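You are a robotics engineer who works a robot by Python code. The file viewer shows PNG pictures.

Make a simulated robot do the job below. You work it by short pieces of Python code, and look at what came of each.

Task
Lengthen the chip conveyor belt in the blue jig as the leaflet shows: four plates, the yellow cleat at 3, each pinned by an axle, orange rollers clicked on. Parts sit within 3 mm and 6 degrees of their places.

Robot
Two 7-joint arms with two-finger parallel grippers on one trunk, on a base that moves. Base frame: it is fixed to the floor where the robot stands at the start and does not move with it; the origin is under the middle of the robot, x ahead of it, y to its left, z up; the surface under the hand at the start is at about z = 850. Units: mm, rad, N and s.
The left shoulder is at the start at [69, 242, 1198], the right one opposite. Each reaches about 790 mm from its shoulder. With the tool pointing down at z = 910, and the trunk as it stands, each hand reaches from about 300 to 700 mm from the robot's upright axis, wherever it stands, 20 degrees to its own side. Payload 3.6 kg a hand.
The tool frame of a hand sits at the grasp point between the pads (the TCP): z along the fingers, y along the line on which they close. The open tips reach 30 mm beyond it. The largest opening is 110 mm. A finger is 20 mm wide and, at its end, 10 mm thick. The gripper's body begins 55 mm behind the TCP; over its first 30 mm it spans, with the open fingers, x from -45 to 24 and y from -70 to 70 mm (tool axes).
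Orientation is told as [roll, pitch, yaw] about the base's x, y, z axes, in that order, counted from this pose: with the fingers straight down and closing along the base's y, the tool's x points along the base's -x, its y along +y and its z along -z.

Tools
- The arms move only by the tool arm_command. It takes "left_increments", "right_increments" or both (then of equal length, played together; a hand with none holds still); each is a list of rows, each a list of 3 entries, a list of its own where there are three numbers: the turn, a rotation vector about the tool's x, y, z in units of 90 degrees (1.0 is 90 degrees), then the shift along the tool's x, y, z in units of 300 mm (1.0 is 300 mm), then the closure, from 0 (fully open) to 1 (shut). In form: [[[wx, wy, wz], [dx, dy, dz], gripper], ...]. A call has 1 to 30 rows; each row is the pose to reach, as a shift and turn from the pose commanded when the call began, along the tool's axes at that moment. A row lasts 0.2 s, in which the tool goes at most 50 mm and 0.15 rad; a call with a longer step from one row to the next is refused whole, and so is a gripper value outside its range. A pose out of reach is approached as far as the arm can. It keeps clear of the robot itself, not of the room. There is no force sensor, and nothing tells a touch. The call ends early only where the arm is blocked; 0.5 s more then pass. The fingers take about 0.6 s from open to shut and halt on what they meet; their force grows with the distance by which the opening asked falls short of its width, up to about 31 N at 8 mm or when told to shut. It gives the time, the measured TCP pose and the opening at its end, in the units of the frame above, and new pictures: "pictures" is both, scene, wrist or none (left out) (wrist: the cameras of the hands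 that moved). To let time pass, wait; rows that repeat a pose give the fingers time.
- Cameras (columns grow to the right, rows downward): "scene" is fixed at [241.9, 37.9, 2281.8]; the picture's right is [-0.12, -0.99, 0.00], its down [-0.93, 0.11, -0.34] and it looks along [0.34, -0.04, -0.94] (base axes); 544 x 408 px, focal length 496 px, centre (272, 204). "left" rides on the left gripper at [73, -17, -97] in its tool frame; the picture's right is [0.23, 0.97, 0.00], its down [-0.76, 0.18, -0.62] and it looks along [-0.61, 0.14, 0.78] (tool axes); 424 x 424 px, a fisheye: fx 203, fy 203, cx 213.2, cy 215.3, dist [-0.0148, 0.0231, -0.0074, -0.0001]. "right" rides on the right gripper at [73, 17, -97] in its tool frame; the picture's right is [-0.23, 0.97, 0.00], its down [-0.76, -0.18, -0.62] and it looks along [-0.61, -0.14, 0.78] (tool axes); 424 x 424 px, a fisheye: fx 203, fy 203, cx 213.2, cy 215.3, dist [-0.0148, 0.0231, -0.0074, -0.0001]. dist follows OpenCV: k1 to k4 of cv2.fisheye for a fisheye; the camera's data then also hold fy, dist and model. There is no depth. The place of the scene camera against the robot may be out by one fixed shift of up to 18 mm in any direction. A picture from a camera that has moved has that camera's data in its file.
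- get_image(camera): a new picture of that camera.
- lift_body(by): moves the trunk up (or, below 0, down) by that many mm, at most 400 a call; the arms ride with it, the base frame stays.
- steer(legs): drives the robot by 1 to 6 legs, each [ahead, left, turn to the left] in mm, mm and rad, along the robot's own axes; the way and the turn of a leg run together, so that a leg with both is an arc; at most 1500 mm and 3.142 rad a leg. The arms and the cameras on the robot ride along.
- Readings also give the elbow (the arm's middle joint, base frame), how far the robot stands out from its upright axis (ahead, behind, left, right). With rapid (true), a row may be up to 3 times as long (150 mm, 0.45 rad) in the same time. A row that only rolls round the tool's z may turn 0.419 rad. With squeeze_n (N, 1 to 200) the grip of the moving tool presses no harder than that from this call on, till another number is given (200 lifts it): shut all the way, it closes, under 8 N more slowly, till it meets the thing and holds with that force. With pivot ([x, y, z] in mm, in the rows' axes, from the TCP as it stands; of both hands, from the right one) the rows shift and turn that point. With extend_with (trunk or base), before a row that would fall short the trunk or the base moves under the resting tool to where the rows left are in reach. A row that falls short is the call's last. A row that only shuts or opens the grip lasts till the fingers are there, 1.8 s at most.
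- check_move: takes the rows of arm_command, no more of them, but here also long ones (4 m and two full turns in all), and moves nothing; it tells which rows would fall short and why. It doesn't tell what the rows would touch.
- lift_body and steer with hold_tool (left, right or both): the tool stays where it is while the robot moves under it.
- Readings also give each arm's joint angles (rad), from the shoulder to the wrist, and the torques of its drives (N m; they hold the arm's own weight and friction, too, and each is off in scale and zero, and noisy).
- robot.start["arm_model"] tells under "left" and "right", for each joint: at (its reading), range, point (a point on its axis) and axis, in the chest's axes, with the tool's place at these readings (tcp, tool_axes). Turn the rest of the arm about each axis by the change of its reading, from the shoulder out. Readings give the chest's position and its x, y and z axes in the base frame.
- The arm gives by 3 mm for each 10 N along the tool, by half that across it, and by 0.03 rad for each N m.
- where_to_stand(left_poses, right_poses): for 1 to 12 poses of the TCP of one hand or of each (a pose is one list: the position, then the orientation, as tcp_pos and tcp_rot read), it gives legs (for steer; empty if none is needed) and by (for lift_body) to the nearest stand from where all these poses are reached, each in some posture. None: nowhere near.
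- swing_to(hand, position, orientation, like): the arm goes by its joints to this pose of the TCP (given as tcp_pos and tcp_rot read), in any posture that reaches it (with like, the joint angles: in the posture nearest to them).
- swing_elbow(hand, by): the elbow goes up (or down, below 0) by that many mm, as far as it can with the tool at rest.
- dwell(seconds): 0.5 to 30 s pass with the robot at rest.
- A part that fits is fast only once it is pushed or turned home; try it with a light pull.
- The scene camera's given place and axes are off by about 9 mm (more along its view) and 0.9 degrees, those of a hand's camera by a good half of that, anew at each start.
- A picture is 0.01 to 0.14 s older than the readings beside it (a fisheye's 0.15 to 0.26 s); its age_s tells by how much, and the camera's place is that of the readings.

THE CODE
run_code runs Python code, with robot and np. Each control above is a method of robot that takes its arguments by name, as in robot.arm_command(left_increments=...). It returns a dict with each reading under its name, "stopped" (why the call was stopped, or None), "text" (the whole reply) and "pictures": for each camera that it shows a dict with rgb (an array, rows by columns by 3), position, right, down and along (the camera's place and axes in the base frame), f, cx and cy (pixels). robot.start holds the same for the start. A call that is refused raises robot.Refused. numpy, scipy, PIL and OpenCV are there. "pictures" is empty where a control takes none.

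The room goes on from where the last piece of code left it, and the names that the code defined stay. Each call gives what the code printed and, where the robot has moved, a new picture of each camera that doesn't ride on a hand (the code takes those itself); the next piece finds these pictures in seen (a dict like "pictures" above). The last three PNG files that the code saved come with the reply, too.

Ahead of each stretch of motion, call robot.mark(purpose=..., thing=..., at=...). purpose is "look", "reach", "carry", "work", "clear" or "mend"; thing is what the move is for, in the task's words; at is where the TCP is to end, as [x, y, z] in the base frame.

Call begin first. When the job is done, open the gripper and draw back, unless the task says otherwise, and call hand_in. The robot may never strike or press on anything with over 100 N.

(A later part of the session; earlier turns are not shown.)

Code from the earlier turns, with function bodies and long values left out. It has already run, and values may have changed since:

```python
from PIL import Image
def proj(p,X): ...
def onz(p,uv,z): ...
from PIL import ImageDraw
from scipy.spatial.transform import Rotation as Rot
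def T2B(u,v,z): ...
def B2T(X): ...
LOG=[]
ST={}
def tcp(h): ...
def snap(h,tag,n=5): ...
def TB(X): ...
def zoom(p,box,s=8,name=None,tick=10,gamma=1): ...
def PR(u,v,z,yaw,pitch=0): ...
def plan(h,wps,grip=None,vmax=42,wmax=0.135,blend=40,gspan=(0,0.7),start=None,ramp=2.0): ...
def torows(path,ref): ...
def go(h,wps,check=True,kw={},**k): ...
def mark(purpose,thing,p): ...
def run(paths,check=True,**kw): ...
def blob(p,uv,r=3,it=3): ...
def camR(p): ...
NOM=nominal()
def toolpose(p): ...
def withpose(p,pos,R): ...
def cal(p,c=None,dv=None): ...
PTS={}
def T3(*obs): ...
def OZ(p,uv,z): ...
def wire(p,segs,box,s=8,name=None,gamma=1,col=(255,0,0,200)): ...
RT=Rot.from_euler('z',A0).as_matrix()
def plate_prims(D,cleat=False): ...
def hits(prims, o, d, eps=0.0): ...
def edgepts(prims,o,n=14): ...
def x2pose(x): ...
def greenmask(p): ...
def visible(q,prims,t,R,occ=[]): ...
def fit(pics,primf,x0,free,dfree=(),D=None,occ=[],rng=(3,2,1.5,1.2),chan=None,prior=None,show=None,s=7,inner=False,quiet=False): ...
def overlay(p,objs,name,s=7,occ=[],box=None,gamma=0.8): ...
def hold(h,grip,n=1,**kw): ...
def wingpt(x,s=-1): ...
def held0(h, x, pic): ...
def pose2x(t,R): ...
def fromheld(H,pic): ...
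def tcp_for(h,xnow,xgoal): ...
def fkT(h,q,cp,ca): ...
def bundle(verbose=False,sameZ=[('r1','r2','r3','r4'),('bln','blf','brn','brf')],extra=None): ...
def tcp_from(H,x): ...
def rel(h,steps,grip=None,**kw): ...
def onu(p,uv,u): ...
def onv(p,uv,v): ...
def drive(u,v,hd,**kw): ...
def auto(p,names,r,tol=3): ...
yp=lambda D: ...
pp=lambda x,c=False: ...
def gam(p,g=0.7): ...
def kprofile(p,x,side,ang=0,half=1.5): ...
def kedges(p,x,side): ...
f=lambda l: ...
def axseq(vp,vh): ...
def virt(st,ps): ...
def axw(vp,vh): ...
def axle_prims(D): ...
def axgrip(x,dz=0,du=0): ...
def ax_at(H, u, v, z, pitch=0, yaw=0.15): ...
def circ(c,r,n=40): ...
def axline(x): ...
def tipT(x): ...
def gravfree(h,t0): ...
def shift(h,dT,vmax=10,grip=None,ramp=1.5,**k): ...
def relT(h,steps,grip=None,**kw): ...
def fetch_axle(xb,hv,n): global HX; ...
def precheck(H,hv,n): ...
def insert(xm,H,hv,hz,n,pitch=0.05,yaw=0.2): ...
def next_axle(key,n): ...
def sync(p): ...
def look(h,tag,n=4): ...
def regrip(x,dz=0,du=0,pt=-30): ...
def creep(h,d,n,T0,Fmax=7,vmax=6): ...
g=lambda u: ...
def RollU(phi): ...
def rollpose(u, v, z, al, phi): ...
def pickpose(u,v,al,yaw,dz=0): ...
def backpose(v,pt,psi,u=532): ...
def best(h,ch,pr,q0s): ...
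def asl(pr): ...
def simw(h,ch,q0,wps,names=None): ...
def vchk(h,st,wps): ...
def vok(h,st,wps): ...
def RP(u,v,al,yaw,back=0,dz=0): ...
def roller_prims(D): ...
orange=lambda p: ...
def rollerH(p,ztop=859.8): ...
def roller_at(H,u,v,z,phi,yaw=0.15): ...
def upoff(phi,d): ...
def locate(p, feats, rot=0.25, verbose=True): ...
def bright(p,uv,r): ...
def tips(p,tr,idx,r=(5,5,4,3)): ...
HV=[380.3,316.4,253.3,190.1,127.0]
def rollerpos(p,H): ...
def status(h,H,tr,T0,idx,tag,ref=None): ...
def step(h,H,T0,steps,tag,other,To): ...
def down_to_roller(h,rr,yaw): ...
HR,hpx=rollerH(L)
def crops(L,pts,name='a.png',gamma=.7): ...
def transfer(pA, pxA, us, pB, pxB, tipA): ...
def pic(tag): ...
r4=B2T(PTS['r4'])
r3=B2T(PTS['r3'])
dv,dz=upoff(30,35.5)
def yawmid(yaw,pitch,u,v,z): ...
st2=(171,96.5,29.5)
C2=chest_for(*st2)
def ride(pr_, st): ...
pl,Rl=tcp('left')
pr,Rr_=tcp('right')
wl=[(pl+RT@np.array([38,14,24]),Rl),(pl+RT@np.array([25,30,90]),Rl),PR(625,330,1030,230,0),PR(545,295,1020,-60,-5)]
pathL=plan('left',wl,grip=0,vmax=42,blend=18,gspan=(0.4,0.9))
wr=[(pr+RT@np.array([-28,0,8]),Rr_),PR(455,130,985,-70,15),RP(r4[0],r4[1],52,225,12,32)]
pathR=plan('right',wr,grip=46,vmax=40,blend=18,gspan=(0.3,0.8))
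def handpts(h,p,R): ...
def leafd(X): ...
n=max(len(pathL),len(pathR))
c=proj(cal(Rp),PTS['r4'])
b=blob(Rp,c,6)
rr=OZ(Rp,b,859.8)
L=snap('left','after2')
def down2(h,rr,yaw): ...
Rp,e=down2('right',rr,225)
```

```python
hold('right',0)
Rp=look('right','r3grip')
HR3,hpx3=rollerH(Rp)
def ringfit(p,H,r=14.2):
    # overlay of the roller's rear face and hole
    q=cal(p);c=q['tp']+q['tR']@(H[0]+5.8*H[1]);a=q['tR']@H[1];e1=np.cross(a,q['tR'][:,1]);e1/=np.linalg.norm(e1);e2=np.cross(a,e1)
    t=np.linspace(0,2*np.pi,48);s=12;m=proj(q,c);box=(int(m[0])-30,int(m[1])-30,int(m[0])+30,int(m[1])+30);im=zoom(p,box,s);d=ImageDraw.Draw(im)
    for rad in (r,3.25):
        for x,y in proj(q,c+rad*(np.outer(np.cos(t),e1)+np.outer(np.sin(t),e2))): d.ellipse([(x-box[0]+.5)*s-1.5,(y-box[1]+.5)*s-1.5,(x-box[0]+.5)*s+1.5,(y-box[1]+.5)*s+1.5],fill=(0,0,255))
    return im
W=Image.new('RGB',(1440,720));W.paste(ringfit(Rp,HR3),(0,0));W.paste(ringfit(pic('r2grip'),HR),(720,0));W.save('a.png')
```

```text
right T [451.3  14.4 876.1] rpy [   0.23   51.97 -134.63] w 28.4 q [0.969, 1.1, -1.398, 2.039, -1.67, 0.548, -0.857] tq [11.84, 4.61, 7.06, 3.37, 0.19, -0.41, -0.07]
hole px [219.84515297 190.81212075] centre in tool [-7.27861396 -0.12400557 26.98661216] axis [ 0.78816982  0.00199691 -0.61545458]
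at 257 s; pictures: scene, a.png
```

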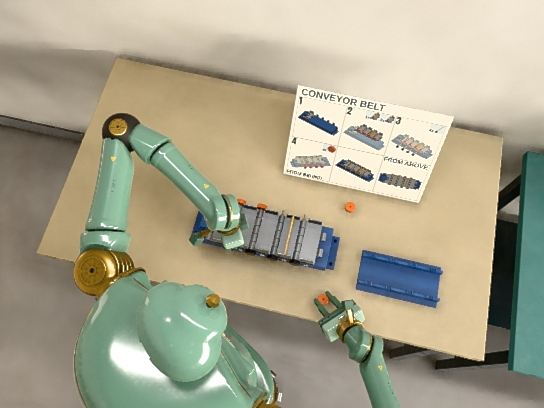

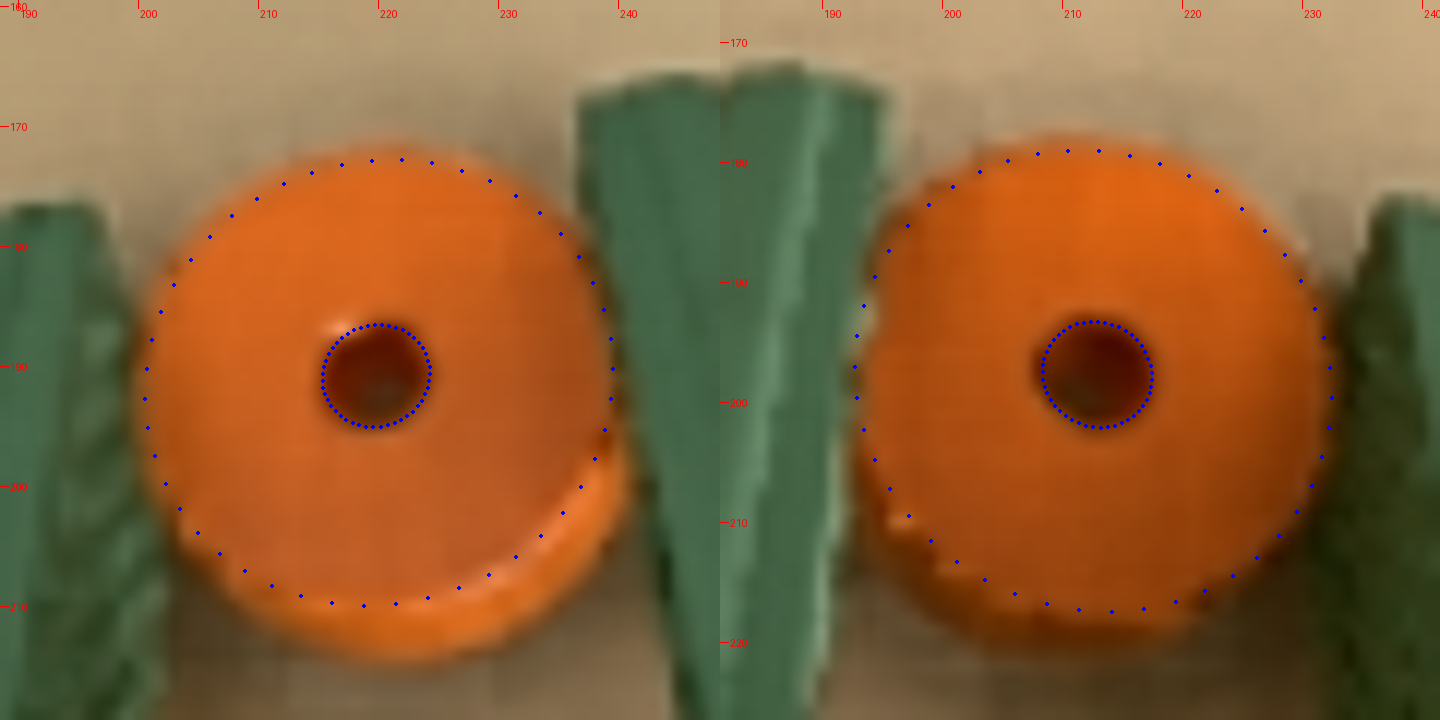

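```python
for phi in (30,20,10):
  dv_,dz_=upoff(phi,35.5)
  for j in (3,4):
    for nm,t in (('pre',roller_at(HR3,700,HV[j]+dv_,900.3+dz_,phi)),('al',roller_at(HR3,692,HV[j],900.3,phi)),('home',roller_at(HR3,674,HV[j],900.3,phi))):
        X=handpts('right',*t);dd=[leafd(x[None]) for x in X];k=int(np.argmin(dd));print(phi,j,nm,'leaf %.0f'%dd[k],np.round(X[k]),k)
lift=PR(505,5,1010,195,10)
t3=roller_at(HR3,700,HV[3]+dv,900.3+dz,30)
w=[(tcp('right')[0]+[0,0,45],tcp('right')[1]),lift]
pathR=plan('right',w,vmax=42,blend=25)
print(len(pathR),robot.check_move(right_increments=torows(pathR,tcp('right')))['text'])
```

```text
30 3 pre leaf 4 [877. 100. 953.] 19
30 3 al leaf -5 [869. 118. 922.] 19
30 3 home leaf 10 [851. 118. 922.] 19
30 4 pre leaf 4 [877.  37. 953.] 19
30 4 al leaf -5 [869.  55. 922.] 19
30 4 home leaf 10 [851.  55. 922.] 19
20 3 pre leaf 12 [877. 111. 968.] 19
20 3 al leaf 1 [869. 123. 934.] 19
20 3 home leaf 17 [851. 123. 934.] 19
20 4 pre leaf 12 [877.  48. 968.] 19
20 4 al leaf 1 [869.  60. 934.] 19
20 4 home leaf 17 [851.  60. 934.] 19
10 3 pre leaf 18 [877. 124. 980.] 19
10 3 al leaf 7 [869. 130. 945.] 19
10 3 home leaf 22 [851. 130. 945.] 19
10 4 pre leaf 18 [877.  61. 980.] 19
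10 4 al leaf 7 [869.  67. 945.] 19
10 4 home leaf 22 [851.  67. 945.] 19
10 every row is in reach
at 257 s; pictures: scene
```

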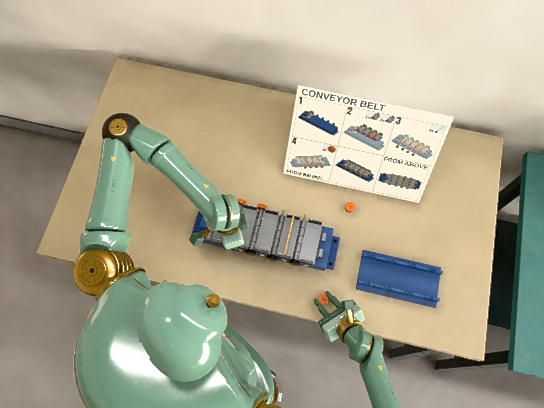

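```python
Lq=snap('left','seeR',8)
def camframe(h,p,R):
    t,Rm=NOM[h];return p+R@t,R@Rm
def drawbox(im,q,box,s,o,Rm,lo,hi,col=(255,0,0)):
    d=ImageDraw.Draw(im);import itertools
    V=np.array(list(itertools.product(*zip(lo,hi))),float)
    P_=(proj(q,o+V@Rm.T)-box[:2]+.5)*s
    for i in range(8):
        for j in range(i):
            if bin(i^j).count('1')==1: d.line([tuple(P_[i]),tuple(P_[j])],fill=col)
print(NOM['right'])
ims=[]
def seecam(p_,h,pose_,half=30,s=10):
    o,Rm=camframe(h,*pose_);q=cal(p_);c=proj(q,o);box=(int(c[0])-half,int(c[1])-half,int(c[0])+half,int(c[1])+half)
    im=zoom(p_,box,s,gamma=.8);drawbox(im,q,np.array(box),s,o,Rm,(-20,-20,-30),(20,20,0));print(p_['tag'],'dist',np.linalg.norm(o-q['position']));return im
ims.append(seecam(Lq,'right',tcp('right')))
for a,b in [(47,46),(60,59),(39,38),(95,94)]:
    try:
        qb=cal(LOG[b]);ims.append(seecam(LOG[a],LOG[b]['hand'],(qb['tp'],qb['tR'])))
    except Exception as e: print(e)
W=Image.new('RGB',(1800,1200))
for i,im in enumerate(ims):W.paste(im,(600*(i%3),600*(i//3)))
W.save('a.png')
```

```text
(array([ 73.02552336,  18.78974495, -96.53650376]), array([[-0.22634744, -0.76158846, -0.60724777],
       [ 0.97404643, -0.1773794 , -0.14060621],
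       [-0.00062918, -0.62331338,  0.78197189]]))
seeR dist 396.4160963414196
obsX1 dist 375.9936547393545
obsX2 dist 420.70110720300346
waitax dist 290.57400061415507
back1 dist 442.75773104087835
at 257 s; pictures: a.png
```

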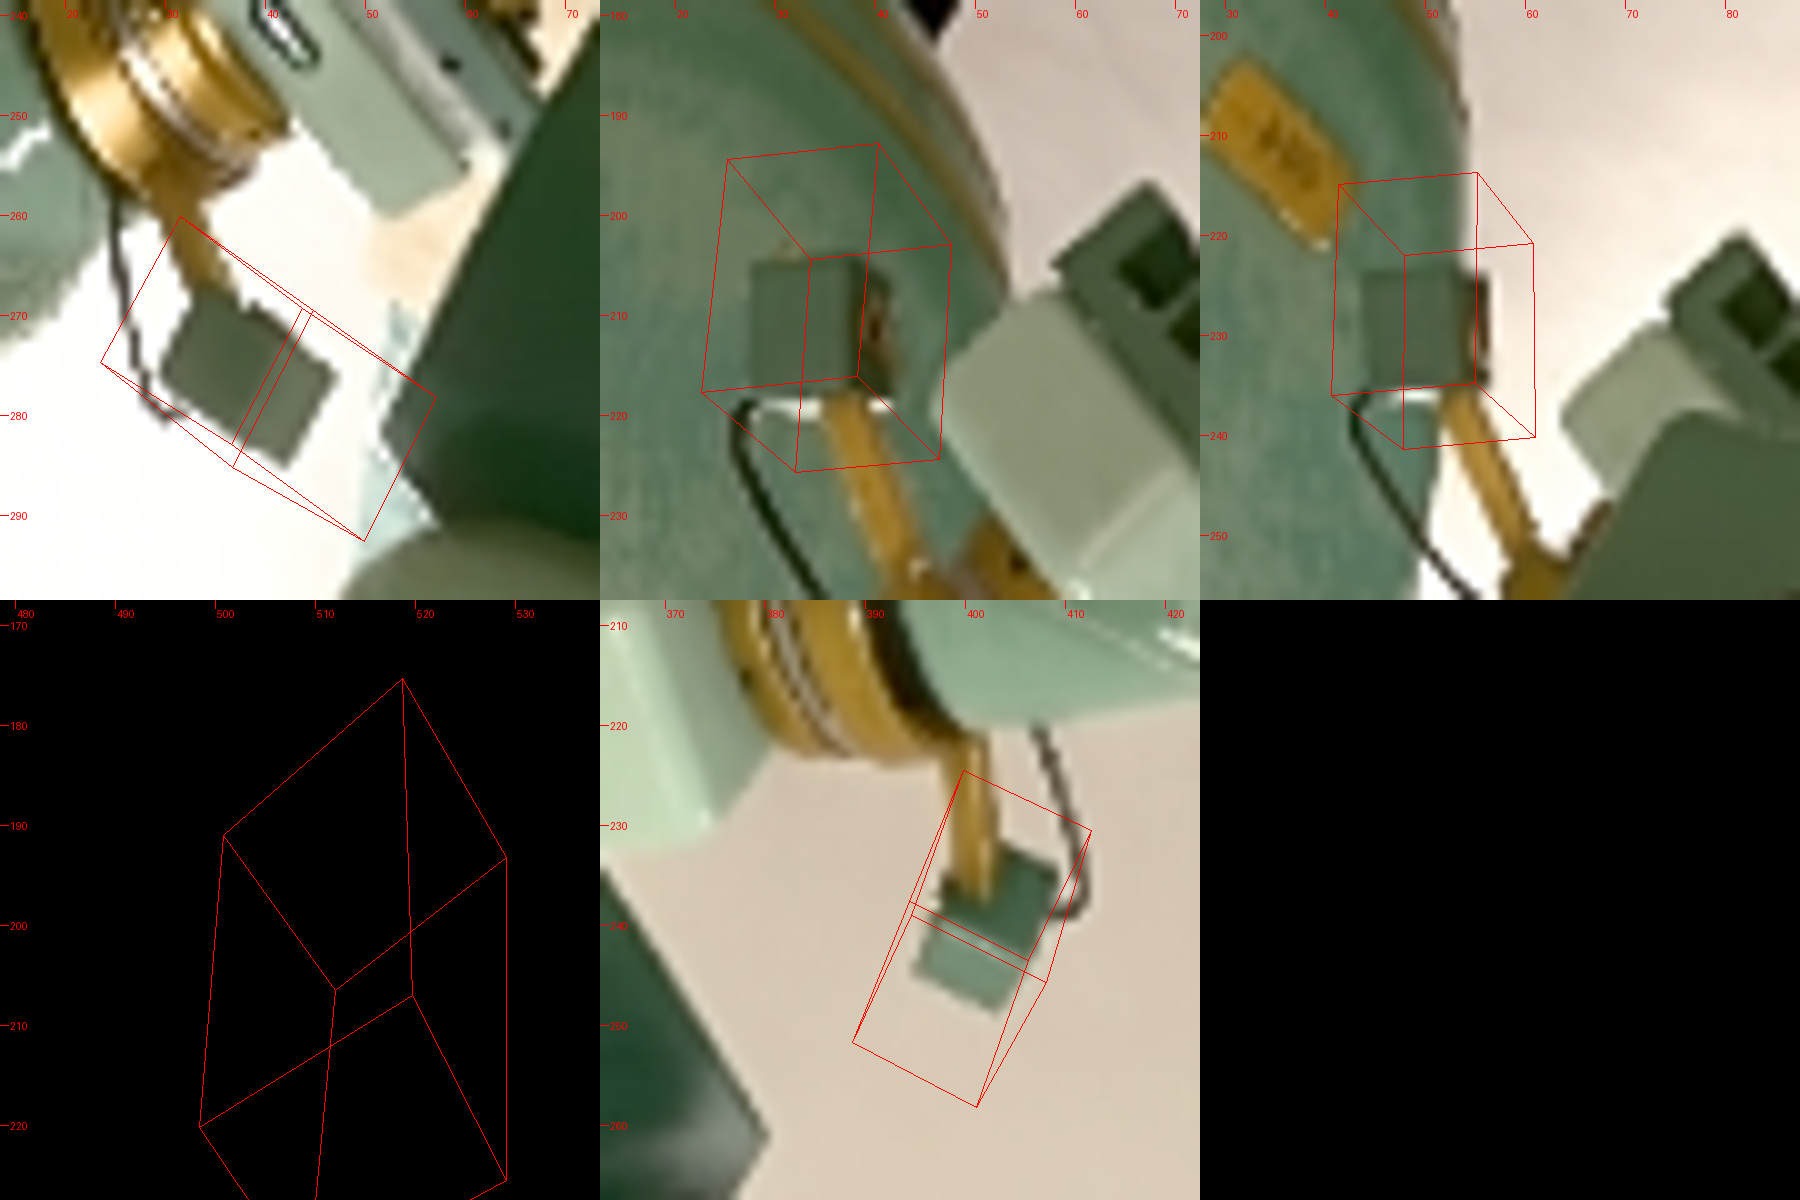

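```python
def handpts(h,p,R):
    t,Rm=NOM[h]
    P_=[[x,y,z] for x in(-45,24) for y in(-70,70) for z in(-55,-85)]+[[x,y,-140] for x in(-48,48) for y in(-75,75)]
    P_+=[list(t+Rm@np.array([x,y,z])) for x in(-13,13) for y in(-13,13) for z in(0,-29)]+[list(t+Rm@np.array([0,0,-36.]))]
    P_+=[[50*np.cos(a),50*np.sin(a),z] for a in np.arange(0,6.28,.785) for z in(-200,-260,-320)]+[[x,y,30] for x in(-10,10) for y in(-33,33)]
    return B2T(p+np.array(P_,float)@R.T)
for phi in (30,20):
  dv_,dz_=upoff(phi,35.5)
  for j in (3,):
    for nm,t in (('pre',roller_at(HR3,700,HV[j]+dv_,900.3+dz_,phi)),('al',roller_at(HR3,695,HV[j],900.3,phi)),('home',roller_at(HR3,674,HV[j],900.3,phi))):
        X=handpts('right',*t);dd=[leafd(x[None]) for x in X];k=int(np.argmin(dd));print(phi,j,nm,'leaf %.0f'%dd[k],np.round(X[k]),k, 'others %.0f'%leafd(np.r_[X[:12],X[21:]]))
# check the leaflet's plane in the left camera's picture at hinge 2 and in the scene picture
def leafwire(p_,s=2):
    q=cal(p_);a=np.radians(58.5);im=Image.fromarray(p_['rgb']).resize((p_['rgb'].shape[1]*s,p_['rgb'].shape[0]*s),Image.BICUBIC);d=ImageDraw.Draw(im)
    t=np.linspace(0,1,30);pts=[]
    for v in(-198,222): pts+=[[817+297*np.cos(a)*k,v,847.5+297*np.sin(a)*k] for k in t]
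    for k in(0,1): pts+=[[817+297*np.cos(a)*k,-198+420*j,847.5+297*np.sin(a)*k] for j in t]
    for x,y in (proj(q,TB(np.array(pts)))+.5)*s: d.ellipse([x-1,y-1,x+1,y+1],fill=(255,0,0))
    return im
W=Image.new('RGB',(1696,848));W.paste(leafwire(pic('overR2')),(0,0));W.paste(leafwire(pic('overX4')),(848,0));W.save('a.png')
```

```text
30 3 pre leaf 10 [868. 118. 951.] 17 others 36
30 3 al leaf -1 [863. 136. 920.] 17 others 19
30 3 home leaf 17 [842. 136. 920.] 17 others 37
20 3 pre leaf 16 [872. 153. 968.] 13 others 49
20 3 al leaf 2 [867. 165. 934.] 13 others 29
20 3 home leaf 20 [846. 165. 934.] 13 others 46
at 257 s; pictures: a.png
```

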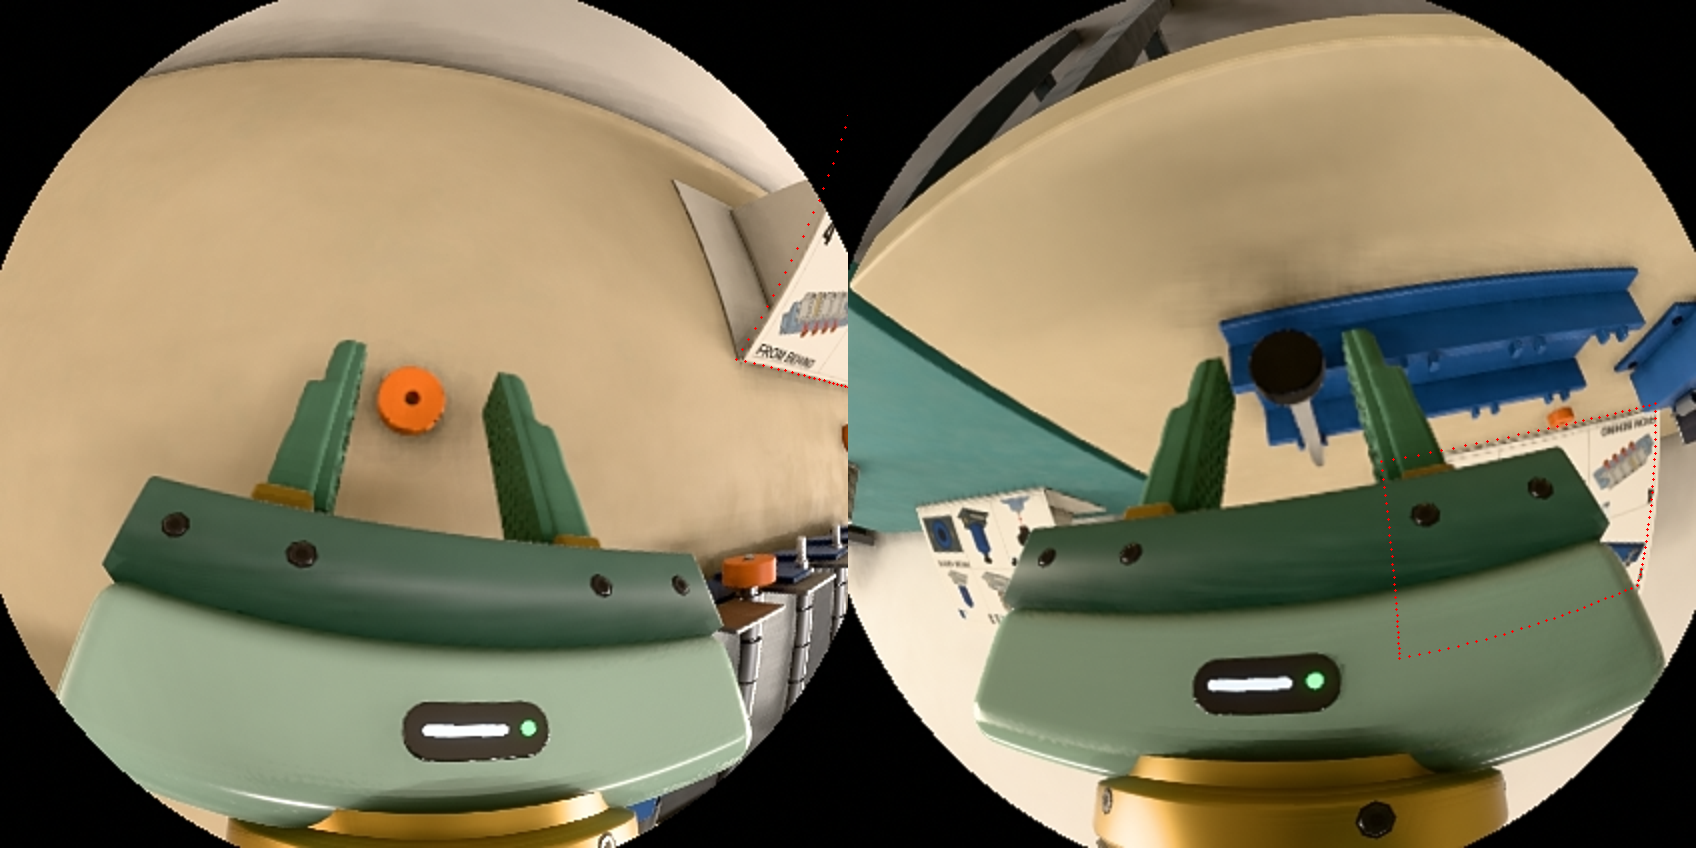

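```python
def roller_at(H,u,v,z,phi,yaw=0.15):
    al=np.degrees(np.arctan2(H[1][0],-H[1][2]))
    R0_=RollU(phi)@PR(0,0,0,180,-(90-al))[1];a=R0_@H[1];b=RT@np.array([np.cos(np.radians(yaw)),np.sin(np.radians(yaw)),0])
    R=Rot.align_vectors([b],[a])[0].as_matrix()@R0_;return T2B(u,v,z)-R@H[0],R
def Hal(al): return (np.array([-7.3,0,27.]),np.array([np.sin(np.radians(al)),0,-np.cos(np.radians(al))]))
for al in (52,58,61):
  X=handpts('right',*RP(r4[0],r4[1],al,225,0,1));print('al',al,'pick: lowest body',X[:12,2].min().round(1))
  for phi in (30,20,10):
    t=roller_at(Hal(al),692,HV[3],900.3,phi);X=handpts('right',*t)
    Xh=handpts('right',*roller_at(Hal(al),672,HV[3],900.3,phi));k=np.argmin(Xh[:8,2])
    print('  phi',phi,'leaf %.0f'%leafd(X),'low body corner',np.round(Xh[k]),'min u',Xh[:12,0].min().round())
C=(np.array(ST['chest position']),np.array(ST['chest axes']).T);qR=ST['right_joint angles']
al=61;H_=Hal(al);phi=20;dv,dz=upoff(phi,38)
q=simw('right',C,qR,[RP(r4[0],r4[1],al,225,0,1),RP(r4[0],r4[1],al,225,0,45),lift])
t3=roller_at(H_,700,HV[3]+dv,900.3+dz,phi);t4=roller_at(H_,700,HV[4]+dv,900.3+dz,phi);e3=roller_at(H_,662,HV[3],900.3,phi);e4=roller_at(H_,662,HV[4],900.3,phi)
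q=simw('right',C2,q,[(t3[0]+RT@np.array([0,-15,45]),t3[1]),t3,e3,(e3[0]+RT@np.array([35,-14,45]),e3[1])])
for y3 in (250,260,270):
    print('yaw',y3)
    simw('right',C2,q,[RP(r3[0],r3[1]+10,40,y3-8,10,95),RP(r3[0],r3[1],al,y3,12,32),RP(r3[0],r3[1],al,y3),RP(r3[0],r3[1],al,y3,0,70),(t4[0]+RT@np.array([0,-20,35]),t4[1]),t4,e4])
    X=handpts('right',*RP(r3[0],r3[1],al,y3));print(' leaf',leafd(X).round(),np.round(X[[0,2,8,9]]).tolist())
```

```text
al 52 pick: lowest body 874.3
  phi 30 leaf 1 low body corner [747. 107. 905.] min u 693.0
  phi 20 leaf 5 low body corner [747. 109. 919.] min u 693.0
  phi 10 leaf 7 low body corner [747. 113. 933.] min u 693.0
al 58 pick: lowest body 864.9
  phi 30 leaf 14 low body corner [742. 103. 911.] min u 683.0
  phi 20 leaf 18 low body corner [742. 106. 926.] min u 683.0
  phi 10 leaf 21 low body corner [742. 112. 940.] min u 683.0
al 61 pick: lowest body 860.1
  phi 30 leaf 20 low body corner [739. 101. 914.] min u 679.0
  phi 20 leaf 25 low body corner [739. 105. 929.] min u 679.0
  phi 10 leaf 28 low body corner [739. 112. 944.] min u 679.0
  [449.  12. 873.] rot 8 q [ 0.79  1.1  -1.27  1.97 -1.24  0.48 -1.32] err 0/0 m 0.55 el [  73. -184. 1071.]
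  [449.  12. 917.] rot 0 q [ 0.89  1.17 -1.27  2.07 -1.32  0.5  -1.15] err 0/0 m 0.44 el [  69. -192. 1094.]
  [ 505.    5. 1010.] rot 58 q [ 1.78  0.7  -1.66  1.99 -2.11  1.62  0.03] err 0/0 m 0.32 el [ 245. -181. 1214.]
  [ 719.  155. 1000.] rot 78 q [ 1.62  0.81 -1.57  1.4  -1.56  1.77  0.4 ] err 0/0 m 0.61 el [ 656. -144. 1178.]
  [719. 170. 955.] rot 0 q [ 1.54  0.75 -1.57  1.33 -1.56  1.69  0.4 ] err 0/0 m 0.99 el [ 657. -127. 1156.]
  [681. 183. 919.] rot 0 q [ 1.44  0.75 -1.55  1.45 -1.59  1.55  0.54] err 0/0 m 1.01 el [ 652. -130. 1133.]
  [716. 169. 964.] rot 0 q [ 1.54  0.76 -1.55  1.36 -1.58  1.7   0.41] err 0/0 m 1.01 el [ 656. -130. 1158.]
yaw 250
  [744.  -4. 981.] rot 83 q [ 1.29  1.59 -1.41  2.12 -1.86  0.76 -0.24] err 0/0 m 0.40 el [ 523. -341. 1193.]
  [742. -27. 910.] rot 22 q [ 1.23  1.58 -1.78  1.88  0.05  0.36 -2.21] err 0/0 m 0.48 el [ 522. -341. 1180.]
  [746. -17. 872.] rot 0 q [ 1.03  1.47 -1.65  1.78  0.27  0.37 -2.47] err 0/0 m 0.54 el [ 540. -326. 1159.]
  [746. -17. 942.] rot 0 q [ 1.05  1.61 -1.5   1.94 -0.21  0.32 -1.89] err 0/0 m 0.58 el [ 516. -345. 1190.]
  [719.  87. 990.] rot 100 q [ 1.46  0.99 -1.38  1.51 -1.7   1.89  0.31] err 0/0 m 0.49 el [ 636. -199. 1156.]
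  [719. 107. 955.] rot 0 q [ 1.43  0.92 -1.42  1.45 -1.68  1.79  0.33] err 0/0 m 1.06 el [ 641. -181. 1143.]
  [681. 120. 919.] rot 0 q [ 1.35  0.93 -1.45  1.58 -1.65  1.62  0.47] err 0/0 m 0.93 el [ 636. -186. 1128.]
 leaf 29.0 [[656.0, -59.0, 859.0], [788.0, -107.0, 859.0], [625.0, -128.0, 898.0], [766.0, -180.0, 898.0]]
yaw 260
  [747.  -6. 981.] rot 88 q [ 1.27  1.57 -1.38  2.02 -1.6   0.81 -0.65] err 0/0 m 0.49 el [ 528. -338. 1191.]
  [747. -28. 910.] rot 22 q [ 1.01  1.53 -1.51  1.74 -0.28  0.62 -2.1 ] err 0/0 m 0.60 el [ 532. -334. 1172.]
  [749. -18. 872.] rot 0 q [ 0.88  1.43 -1.44  1.65 -0.21  0.61 -2.21] err 0/0 m 0.79 el [ 545. -320. 1148.]
  [749. -18. 942.] rot 0 q [ 0.93  1.56 -1.33  1.81 -0.42  0.6  -1.9 ] err 0/0 m 0.71 el [ 526. -338. 1181.]
  [719.  87. 990.] rot 104 q [ 1.49  0.99 -1.41  1.51 -1.68  1.87  0.31] err 0/0 m 0.59 el [ 637. -200. 1160.]
  [719. 107. 955.] rot 0 q [ 1.44  0.92 -1.45  1.45 -1.66  1.77  0.33] err 0/0 m 1.06 el [ 642. -181. 1146.]
  [681. 120. 919.] rot 0 q [ 1.36  0.93 -1.46  1.58 -1.64  1.61  0.47] err 0/0 m 0.93 el [ 637. -186. 1130.]
 leaf 15.0 [[668.0, -75.0, 859.0], [806.0, -99.0, 859.0], [650.0, -148.0, 898.0], [798.0, -174.0, 898.0]]
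yaw 270
  [750.  -7. 981.] rot 94 q [ 1.25  1.53 -1.34  1.92 -1.44  0.93 -1.  ] err 0/0 m 0.59 el [ 537. -331. 1186.]
  [753. -29. 910.] rot 22 q [ 0.94  1.45 -1.37  1.59 -0.52  0.9  -2.11] err 0/0 m 0.73 el [ 544. -322. 1157.]
  [753. -18. 872.] rot 0 q [ 0.84  1.36 -1.32  1.51 -0.5   0.88 -2.18] err 0/0 m 0.82 el [ 553. -309. 1133.]
  [753. -18. 942.] rot 0 q [ 0.87  1.49 -1.21  1.66 -0.61  0.89 -1.97] err 0/0 m 0.85 el [ 539. -328. 1166.]
  [719.  87. 990.] rot 109 q [ 1.49  0.99 -1.42  1.51 -1.67  1.86  0.31] err 0/0 m 0.68 el [ 637. -200. 1161.]
  [719. 107. 955.] rot 0 q [ 1.45  0.92 -1.46  1.45 -1.65  1.77  0.33] err 0/0 m 1.06 el [ 642. -181. 1147.]
  [681. 120. 919.] rot 0 q [ 1.36  0.93 -1.47  1.58 -1.64  1.61  0.47] err 0/0 m 0.93 el [ 637. -185. 1130.]
 leaf 1.0 [[683.0, -88.0, 859.0], [823.0, -88.0, 859.0], [678.0, -164.0, 898.0], [828.0, -164.0, 898.0]]
at 257 s; pictures: none, as the robot has not moved
```

```python
rc=rollerpos(Rp,HR3);print(rc)
def pick2(rc,al,yaw,back=0,dz=0):
    R=PR(0,0,0,yaw,al)[1];p=TB(np.array([rc[0],rc[1],854.]))-R@np.array([-7.3,0,27.])
    p=p+[0,0,850.4-(p+R@np.array([-9.6,0,30]))[2]+dz];return p-R[:,2]*back,R
tg=pick2(rc,59,225);print(B2T(tg[0]),B2T(tcp('right')[0]))
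mark('reach','orange roller 3',tg[0])
hold('right',36)
go('right',[tg],vmax=6,wmax=0.06)
Rp=look('right','r3re');q=cal(Rp);hh=blob(Rp,proj(q,TB([rc[0],rc[1],859.8])),7);X=onz(q,hh,859.8)
print('centre in tool',q['tR'].T@(X-[0,0,5.8]-q['tp']),'low corner',B2T(q['tp']+q['tR']@[-9.6,0,30]))
zoom(Rp,(150,130,300,280),5,'a.png')
```

```text
[463.09512958  27.94744444 854.        ]
[449.38875616  14.24107103 874.07994833] [451.31291268  15.98485478 876.34606561]
right T [451.2  14.3 876. ] rpy [   0.29   52.31 -134.91] w 36.4 q [0.963, 1.101, -1.398, 2.04, -1.672, 0.538, -0.85] tq [12.95, 4.65, 6.84, 3.6, 0.11, -0.45, -0.1]
t 258.4 rows 4 chest [311.3, 227.0, 1199.4]
right T [449.9  15.5 874.9] rpy [   0.46   58.67 -134.63] w 36.4 q [0.845, 1.107, -1.312, 2.0, -1.386, 0.469, -1.152] tq [11.8, 5.75, 7.19, 4.75, 0.17, -0.43, 0.01]
centre in tool [-7.89307226  1.41317338 26.58625471] low corner [463.19844733  31.29320097 850.76089821]
at 259 s; pictures: scene, a.png
```

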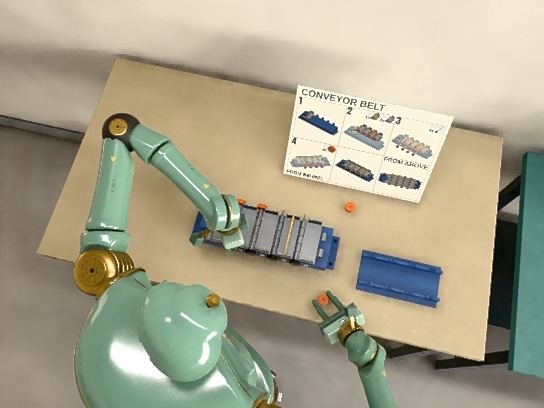

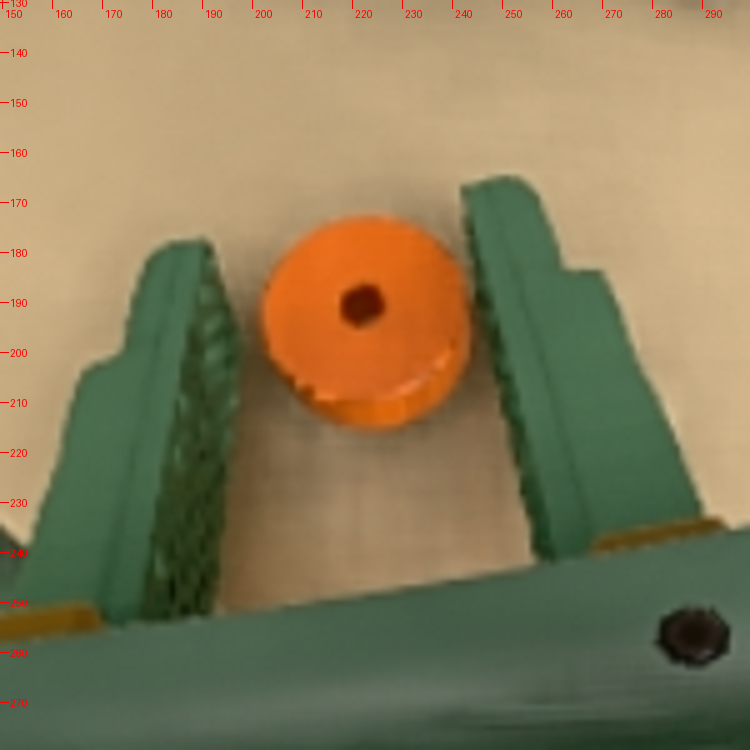

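```python
hold('right',0)
Rp=look('right','r3grip2')
HR3,hpx3=rollerH(Rp)
ringfit(Rp,HR3).save('a.png')
phi=20;dv,dz=upoff(phi,40)
t3=roller_at(HR3,699,HV[3]+dv,900.3+dz,phi)
# where does the tip show in the pre-position?
def virtcam(p_,pose_):
    q=cal(p_);tR,tp=q['tR'],q['tp'];return withpose(p_,pose_[0]+pose_[1]@tR.T@(q['position']-tp),pose_[1]@tR.T@camR(q))
for d_ in (35,38,41,44):
    a_,b_=upoff(phi,d_);t=roller_at(HR3,699,HV[3]+a_,900.3+b_,phi);qq=virtcam(Rp,t)
    cc=t[0]+t[1]@HR3[0];ax=t[1]@HR3[1];up=np.cross(ax,t[1][:,1]);up*=np.sign(up[2])
    print(d_,'tip px',proj(qq,TB([681,HV[3],900.1])).round(1),'roller low edge px',proj(qq,cc+5.8*ax-14.2*up).round(1),'leaf',leafd(handpts('right',*t)).round())
```

```text
right T [450.5  16.2 873.7] rpy [   0.23   58.61 -134.74] w 28.1 q [0.848, 1.103, -1.314, 1.998, -1.389, 0.471, -1.147] tq [10.99, 5.3, 6.72, 4.31, 0.19, -0.32, -0.06]
hole px [219.81528654 190.8189566 ] centre in tool [-7.50386074 -0.11280572 26.18210735] axis [ 0.85377242  0.00079483 -0.52064577]
35 tip px [219.  167.9] roller low edge px [217.3 174.2] leaf 31.0
38 tip px [218.6 165.2] roller low edge px [217.3 174.2] leaf 32.0
41 tip px [218.1 162.6] roller low edge px [217.3 174.2] leaf 33.0
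44 tip px [217.7 160. ] roller low edge px [217.3 174.2] leaf 35.0
at 261 s; pictures: scene, a.png
```

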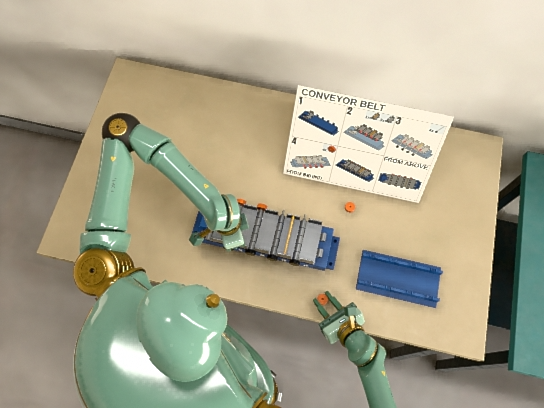

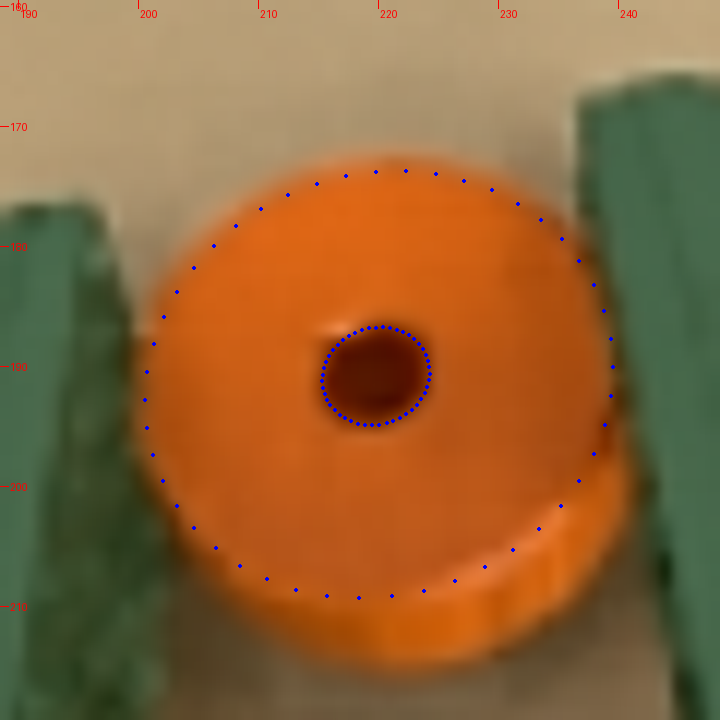

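```python
dv,dz=upoff(phi,38)
t3=roller_at(HR3,699,HV[3]+dv,900.3+dz,phi)
mark('carry','orange roller 3',t3[0])
w=[(tcp('right')[0]+[0,0,45],tcp('right')[1]),lift]
go('right',w,vmax=42,blend=25)
print('after drive',B2T(ride(tcp('right'),st2)[0]),B2T(ride(tcp('left'),st2)[0]))
print(ST['stands out'])
```

```text
t 263.3 rows 11 chest [311.3, 227.0, 1199.5]
right T [ 504.7    3.6 1010. ] rpy [  -0.17   10.31 -164.95] w 28.1 q [1.682, 0.716, -1.538, 1.99, -2.196, 1.724, -0.028] tq [18.25, -0.17, 8.56, -0.43, -0.01, -0.13, 0.05]
after drive [ 637.22088135  206.27080576 1010.        ] [ 406.99182799  391.27875962 1020.5       ]
[535.0, 328.0, 502.0, 486.0]
at 263 s; pictures: scene
```

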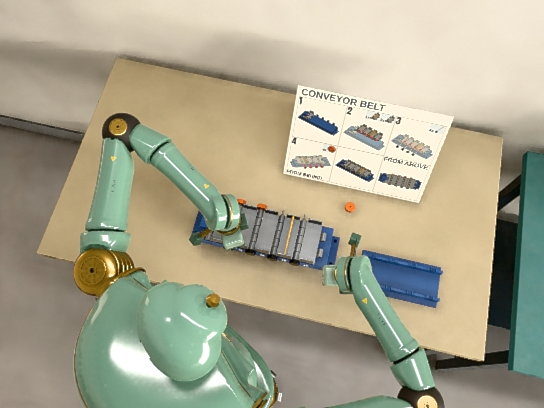

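```python
r=drive(*st2)
Rp=look('right','st3');L=snap('left','st3')
def jigwire(p_,s=2,tr=lambda x:np.array(x,float)):
    q=cal(p_);im=Image.fromarray(p_['rgb']).resize((p_['rgb'].shape[1]*s,p_['rgb'].shape[0]*s),Image.BICUBIC);d=ImageDraw.Draw(im);t=np.linspace(0,2*np.pi,24)
    for j in range(1,5):
        for u_,r_ in ((532,14.5),(681,3)):
            for x,y in (proj(q,TB(tr(np.c_[np.full(24,u_),HV[j]+r_*np.cos(t),900.3+r_*np.sin(t)])))+.5)*s: d.ellipse([x-.7,y-.7,x+.7,y+.7],fill=(255,0,0))
    return im
W=Image.new('RGB',(1696,848));W.paste(jigwire(L),(0,0));W.paste(jigwire(Rp),(848,0));W.save('a.png')
```

```text
t 266.2 stopped None base [172.  94.] 30.3
left T [ 404.8  393.4 1021.4] rpy [-0.23 -4.93 -0.33] w 0.0 q [1.953, 0.757, -1.778, 2.361, 2.087, -1.642, 1.555] tq [11.0, -0.98, 5.27, -1.37, 0.12, -0.01, -0.01]
right T [ 638.   210.5 1009.3] rpy [  -0.17   10.43 -105.41] w 28.1 q [1.681, 0.716, -1.538, 1.99, -2.196, 1.723, -0.028] tq [18.27, 0.62, 8.34, 0.44, -0.08, -0.31, -0.02]
at 267 s; pictures: scene, a.png
```

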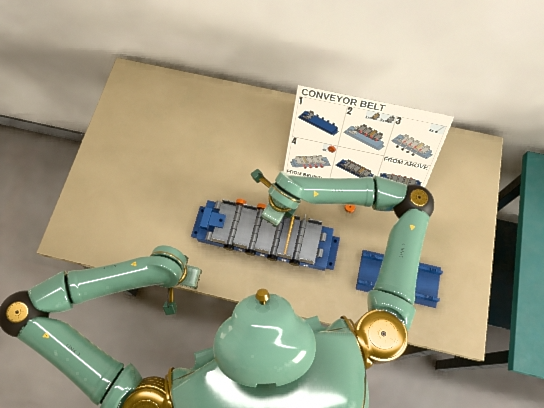

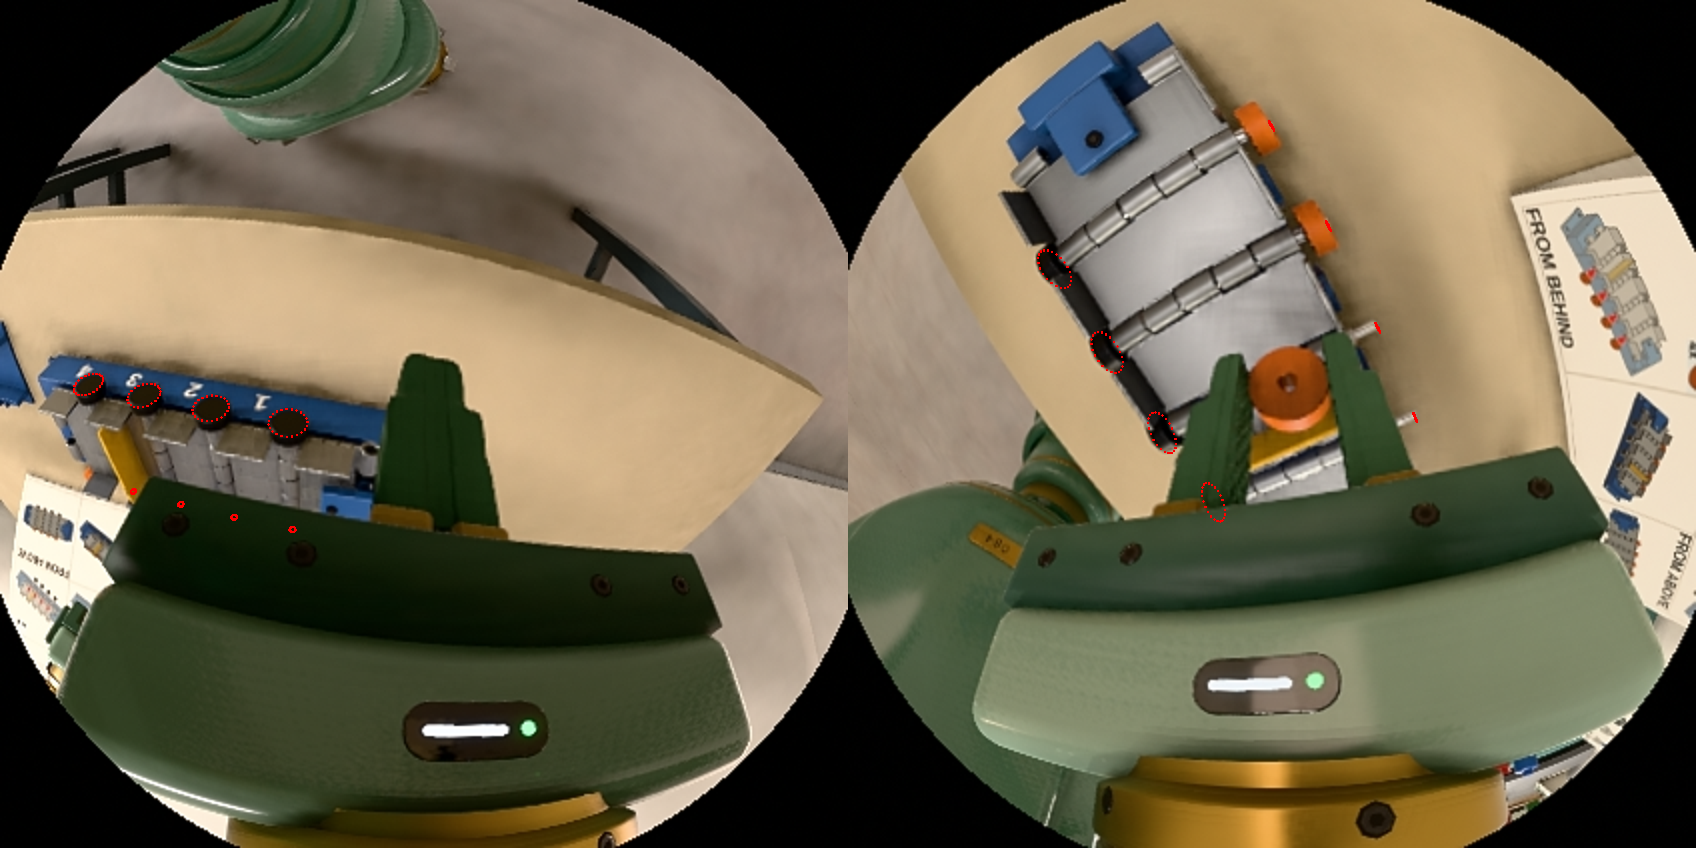

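```python
def audit(pathL,pathR):
    n=max(len(pathL),len(pathR))
    for i in range(n):
        a=pathL[min(i,len(pathL)-1)];b=pathR[min(i,len(pathR)-1)];A_=handpts('left',a[0],a[1]);B_=handpts('right',b[0],b[1])
        print(i,np.round(B2T(a[0])),np.round(B2T(b[0])),'leafR %.0f'%leafd(B_),'hands %.0f'%np.linalg.norm(A_[:,None]-B_[None],axis=2).min(),'lowL %.0f lowR %.0f'%(A_[:,2].min(),B_[:,2].min()))
    print(robot.check_move(left_increments=torows((pathL+[pathL[-1]]*n)[:min(n,30)],tcp('left')),right_increments=torows((pathR+[pathR[-1]]*n)[:min(n,30)],tcp('right')))['text'])
pathR=plan('right',[(t3[0]+RT@np.array([-3,-4,40]),t3[1]),t3],vmax=35,blend=20)
b3=backpose(HV[3],-13,-28,512)
p1=plan('left',[(b3[0]+RT@np.array([-22,25,22]),b3[1]),b3],vmax=42,blend=20,ramp=1.5)
p2=plan('left',[backpose(HV[3],-13,-28,537)],vmax=6,start=b3,ramp=1.0)
pathL=p1+p2
audit(pathL,pathR)
```

```text
0 [ 410.  382. 1016.] [ 639.  210. 1009.] leafR 191 hands 146 lowL 984 lowR 978
1 [ 424.  347. 1000.] [ 644.  207. 1008.] leafR 186 hands 133 lowL 965 lowR 975
2 [439. 311. 984.] [ 652.  203. 1007.] leafR 180 hands 121 lowL 946 lowR 972
3 [454. 276. 968.] [ 659.  199. 1005.] leafR 173 hands 105 lowL 928 lowR 969
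4 [468. 241. 952.] [ 666.  195. 1004.] leafR 163 hands 101 lowL 910 lowR 967
5 [488. 211. 932.] [ 673.  191. 1002.] leafR 147 hands 100 lowL 889 lowR 964
6 [496. 203. 924.] [ 680.  187. 1001.] leafR 128 hands 111 lowL 881 lowR 961
7 [498. 203. 924.] [687. 183. 999.] leafR 110 hands 124 lowL 881 lowR 959
8 [503. 203. 924.] [694. 179. 998.] leafR 94 hands 135 lowL 881 lowR 957
9 [508. 203. 924.] [701. 175. 996.] leafR 80 hands 139 lowL 881 lowR 955
10 [513. 203. 924.] [709. 171. 995.] leafR 68 hands 144 lowL 881 lowR 954
11 [518. 203. 924.] [716. 168. 985.] leafR 52 hands 150 lowL 881 lowR 945
12 [521. 203. 924.] [718. 170. 961.] leafR 37 hands 158 lowL 881 lowR 921
13 [521. 203. 924.] [719. 171. 953.] leafR 32 hands 158 lowL 881 lowR 913
every row is in reach
at 267 s; pictures: scene
```

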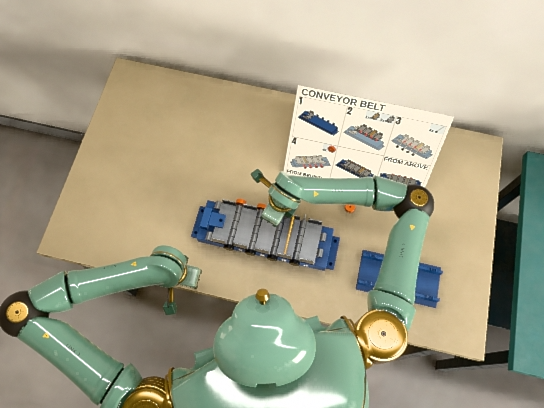

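```python
mark('carry','orange roller 3',t3[0])
run({'left':pathL,'right':pathR})
Rp=look('right','r3pre');L=snap('left','r3brace');sync(L)
def corner(h):
    p,R=tcp(h);return B2T(p+R@np.array([-9.6,0,30]))
print('left corner',corner('left'))
TLb=np.array(ST['left_joint torques'])
for i in range(1,5): print(i,proj(cal(Rp),TB([681,HV[i],900.1])))
zoom(Rp,(100,110,320,260),5,'a.png',gamma=.8)
zoom(L,(110,110,320,260),5,'b.png',gamma=.7)
```

```text
t 270.5 rows 14 chest [241.5, 38.7, 1198.4]
left T [515.4 201.7 923.3] rpy [-28.53 -10.71   5.57] w 0.0 q [1.45, 0.29, -1.674, 1.953, 1.576, -1.145, 1.529] tq [16.23, 0.57, 10.29, -3.07, -2.26, 0.48, -0.06]
right T [719.2 169.7 954.8] rpy [ -22.98  -28.88 -167.93] w 28.1 q [1.407, 0.742, -1.36, 1.306, -1.733, 1.845, 0.347] tq [22.36, 1.4, 7.52, 1.43, 0.54, 0.41, -0.04]
left corner [530.71952858 189.43898318 899.55187742]
1 [114.64504335 158.87058874]
2 [159.05736014 159.97455138]
3 [218.99425319 164.15810952]
4 [288.70761217 172.93843563]
at 271 s; pictures: scene, a.png, b.png
```

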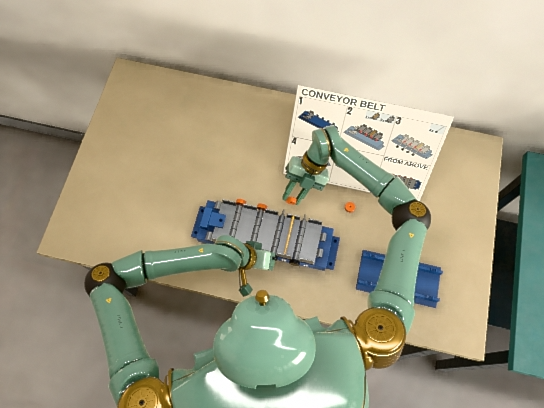

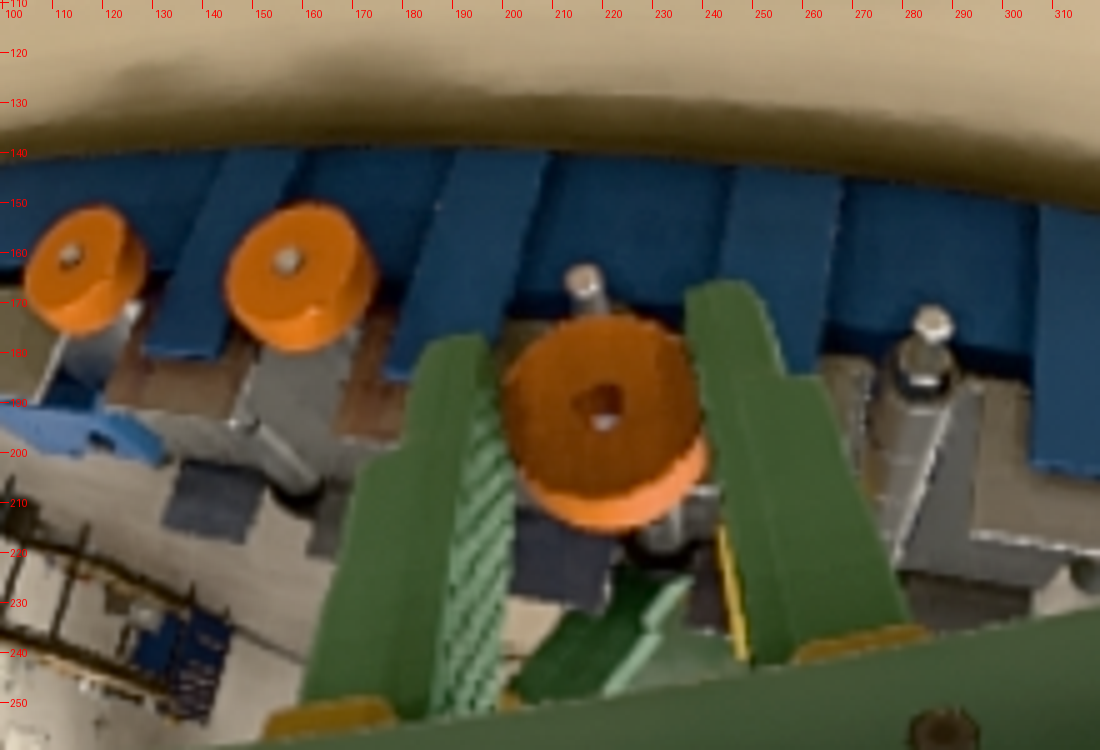

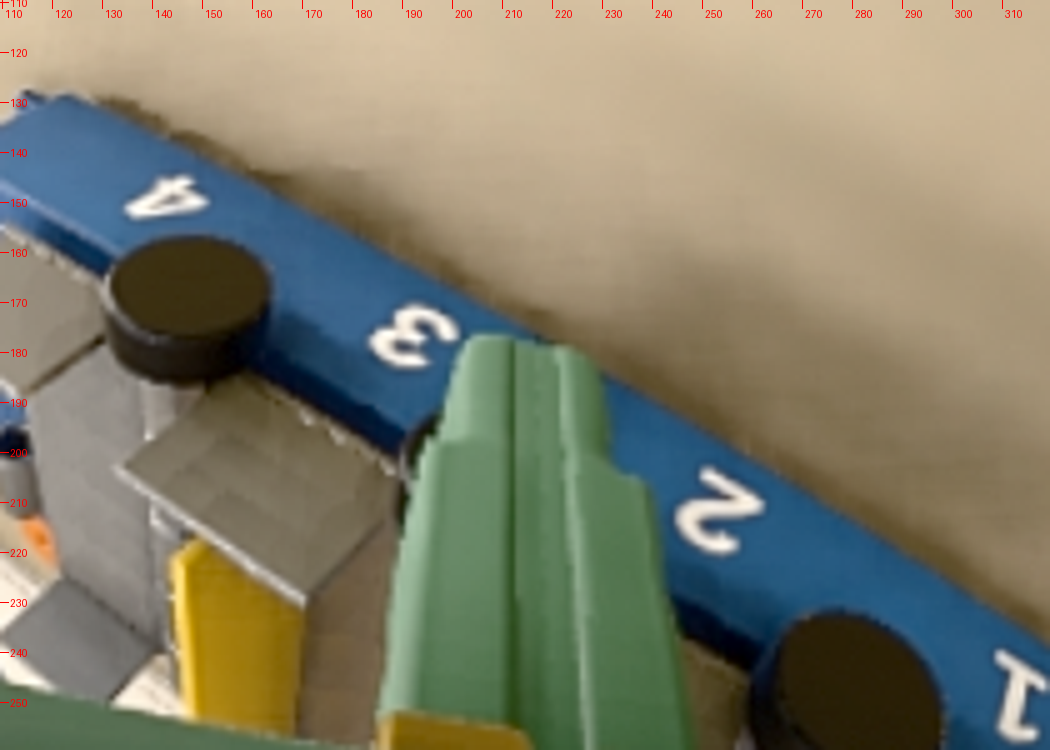

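```python
pts=[(113.5,160.3),(157,161.2),(216.2,165.6),(286,174),(219.8,190.8)]
crops(Rp,pts)
```

```text
at 271 s; pictures: a.png
```

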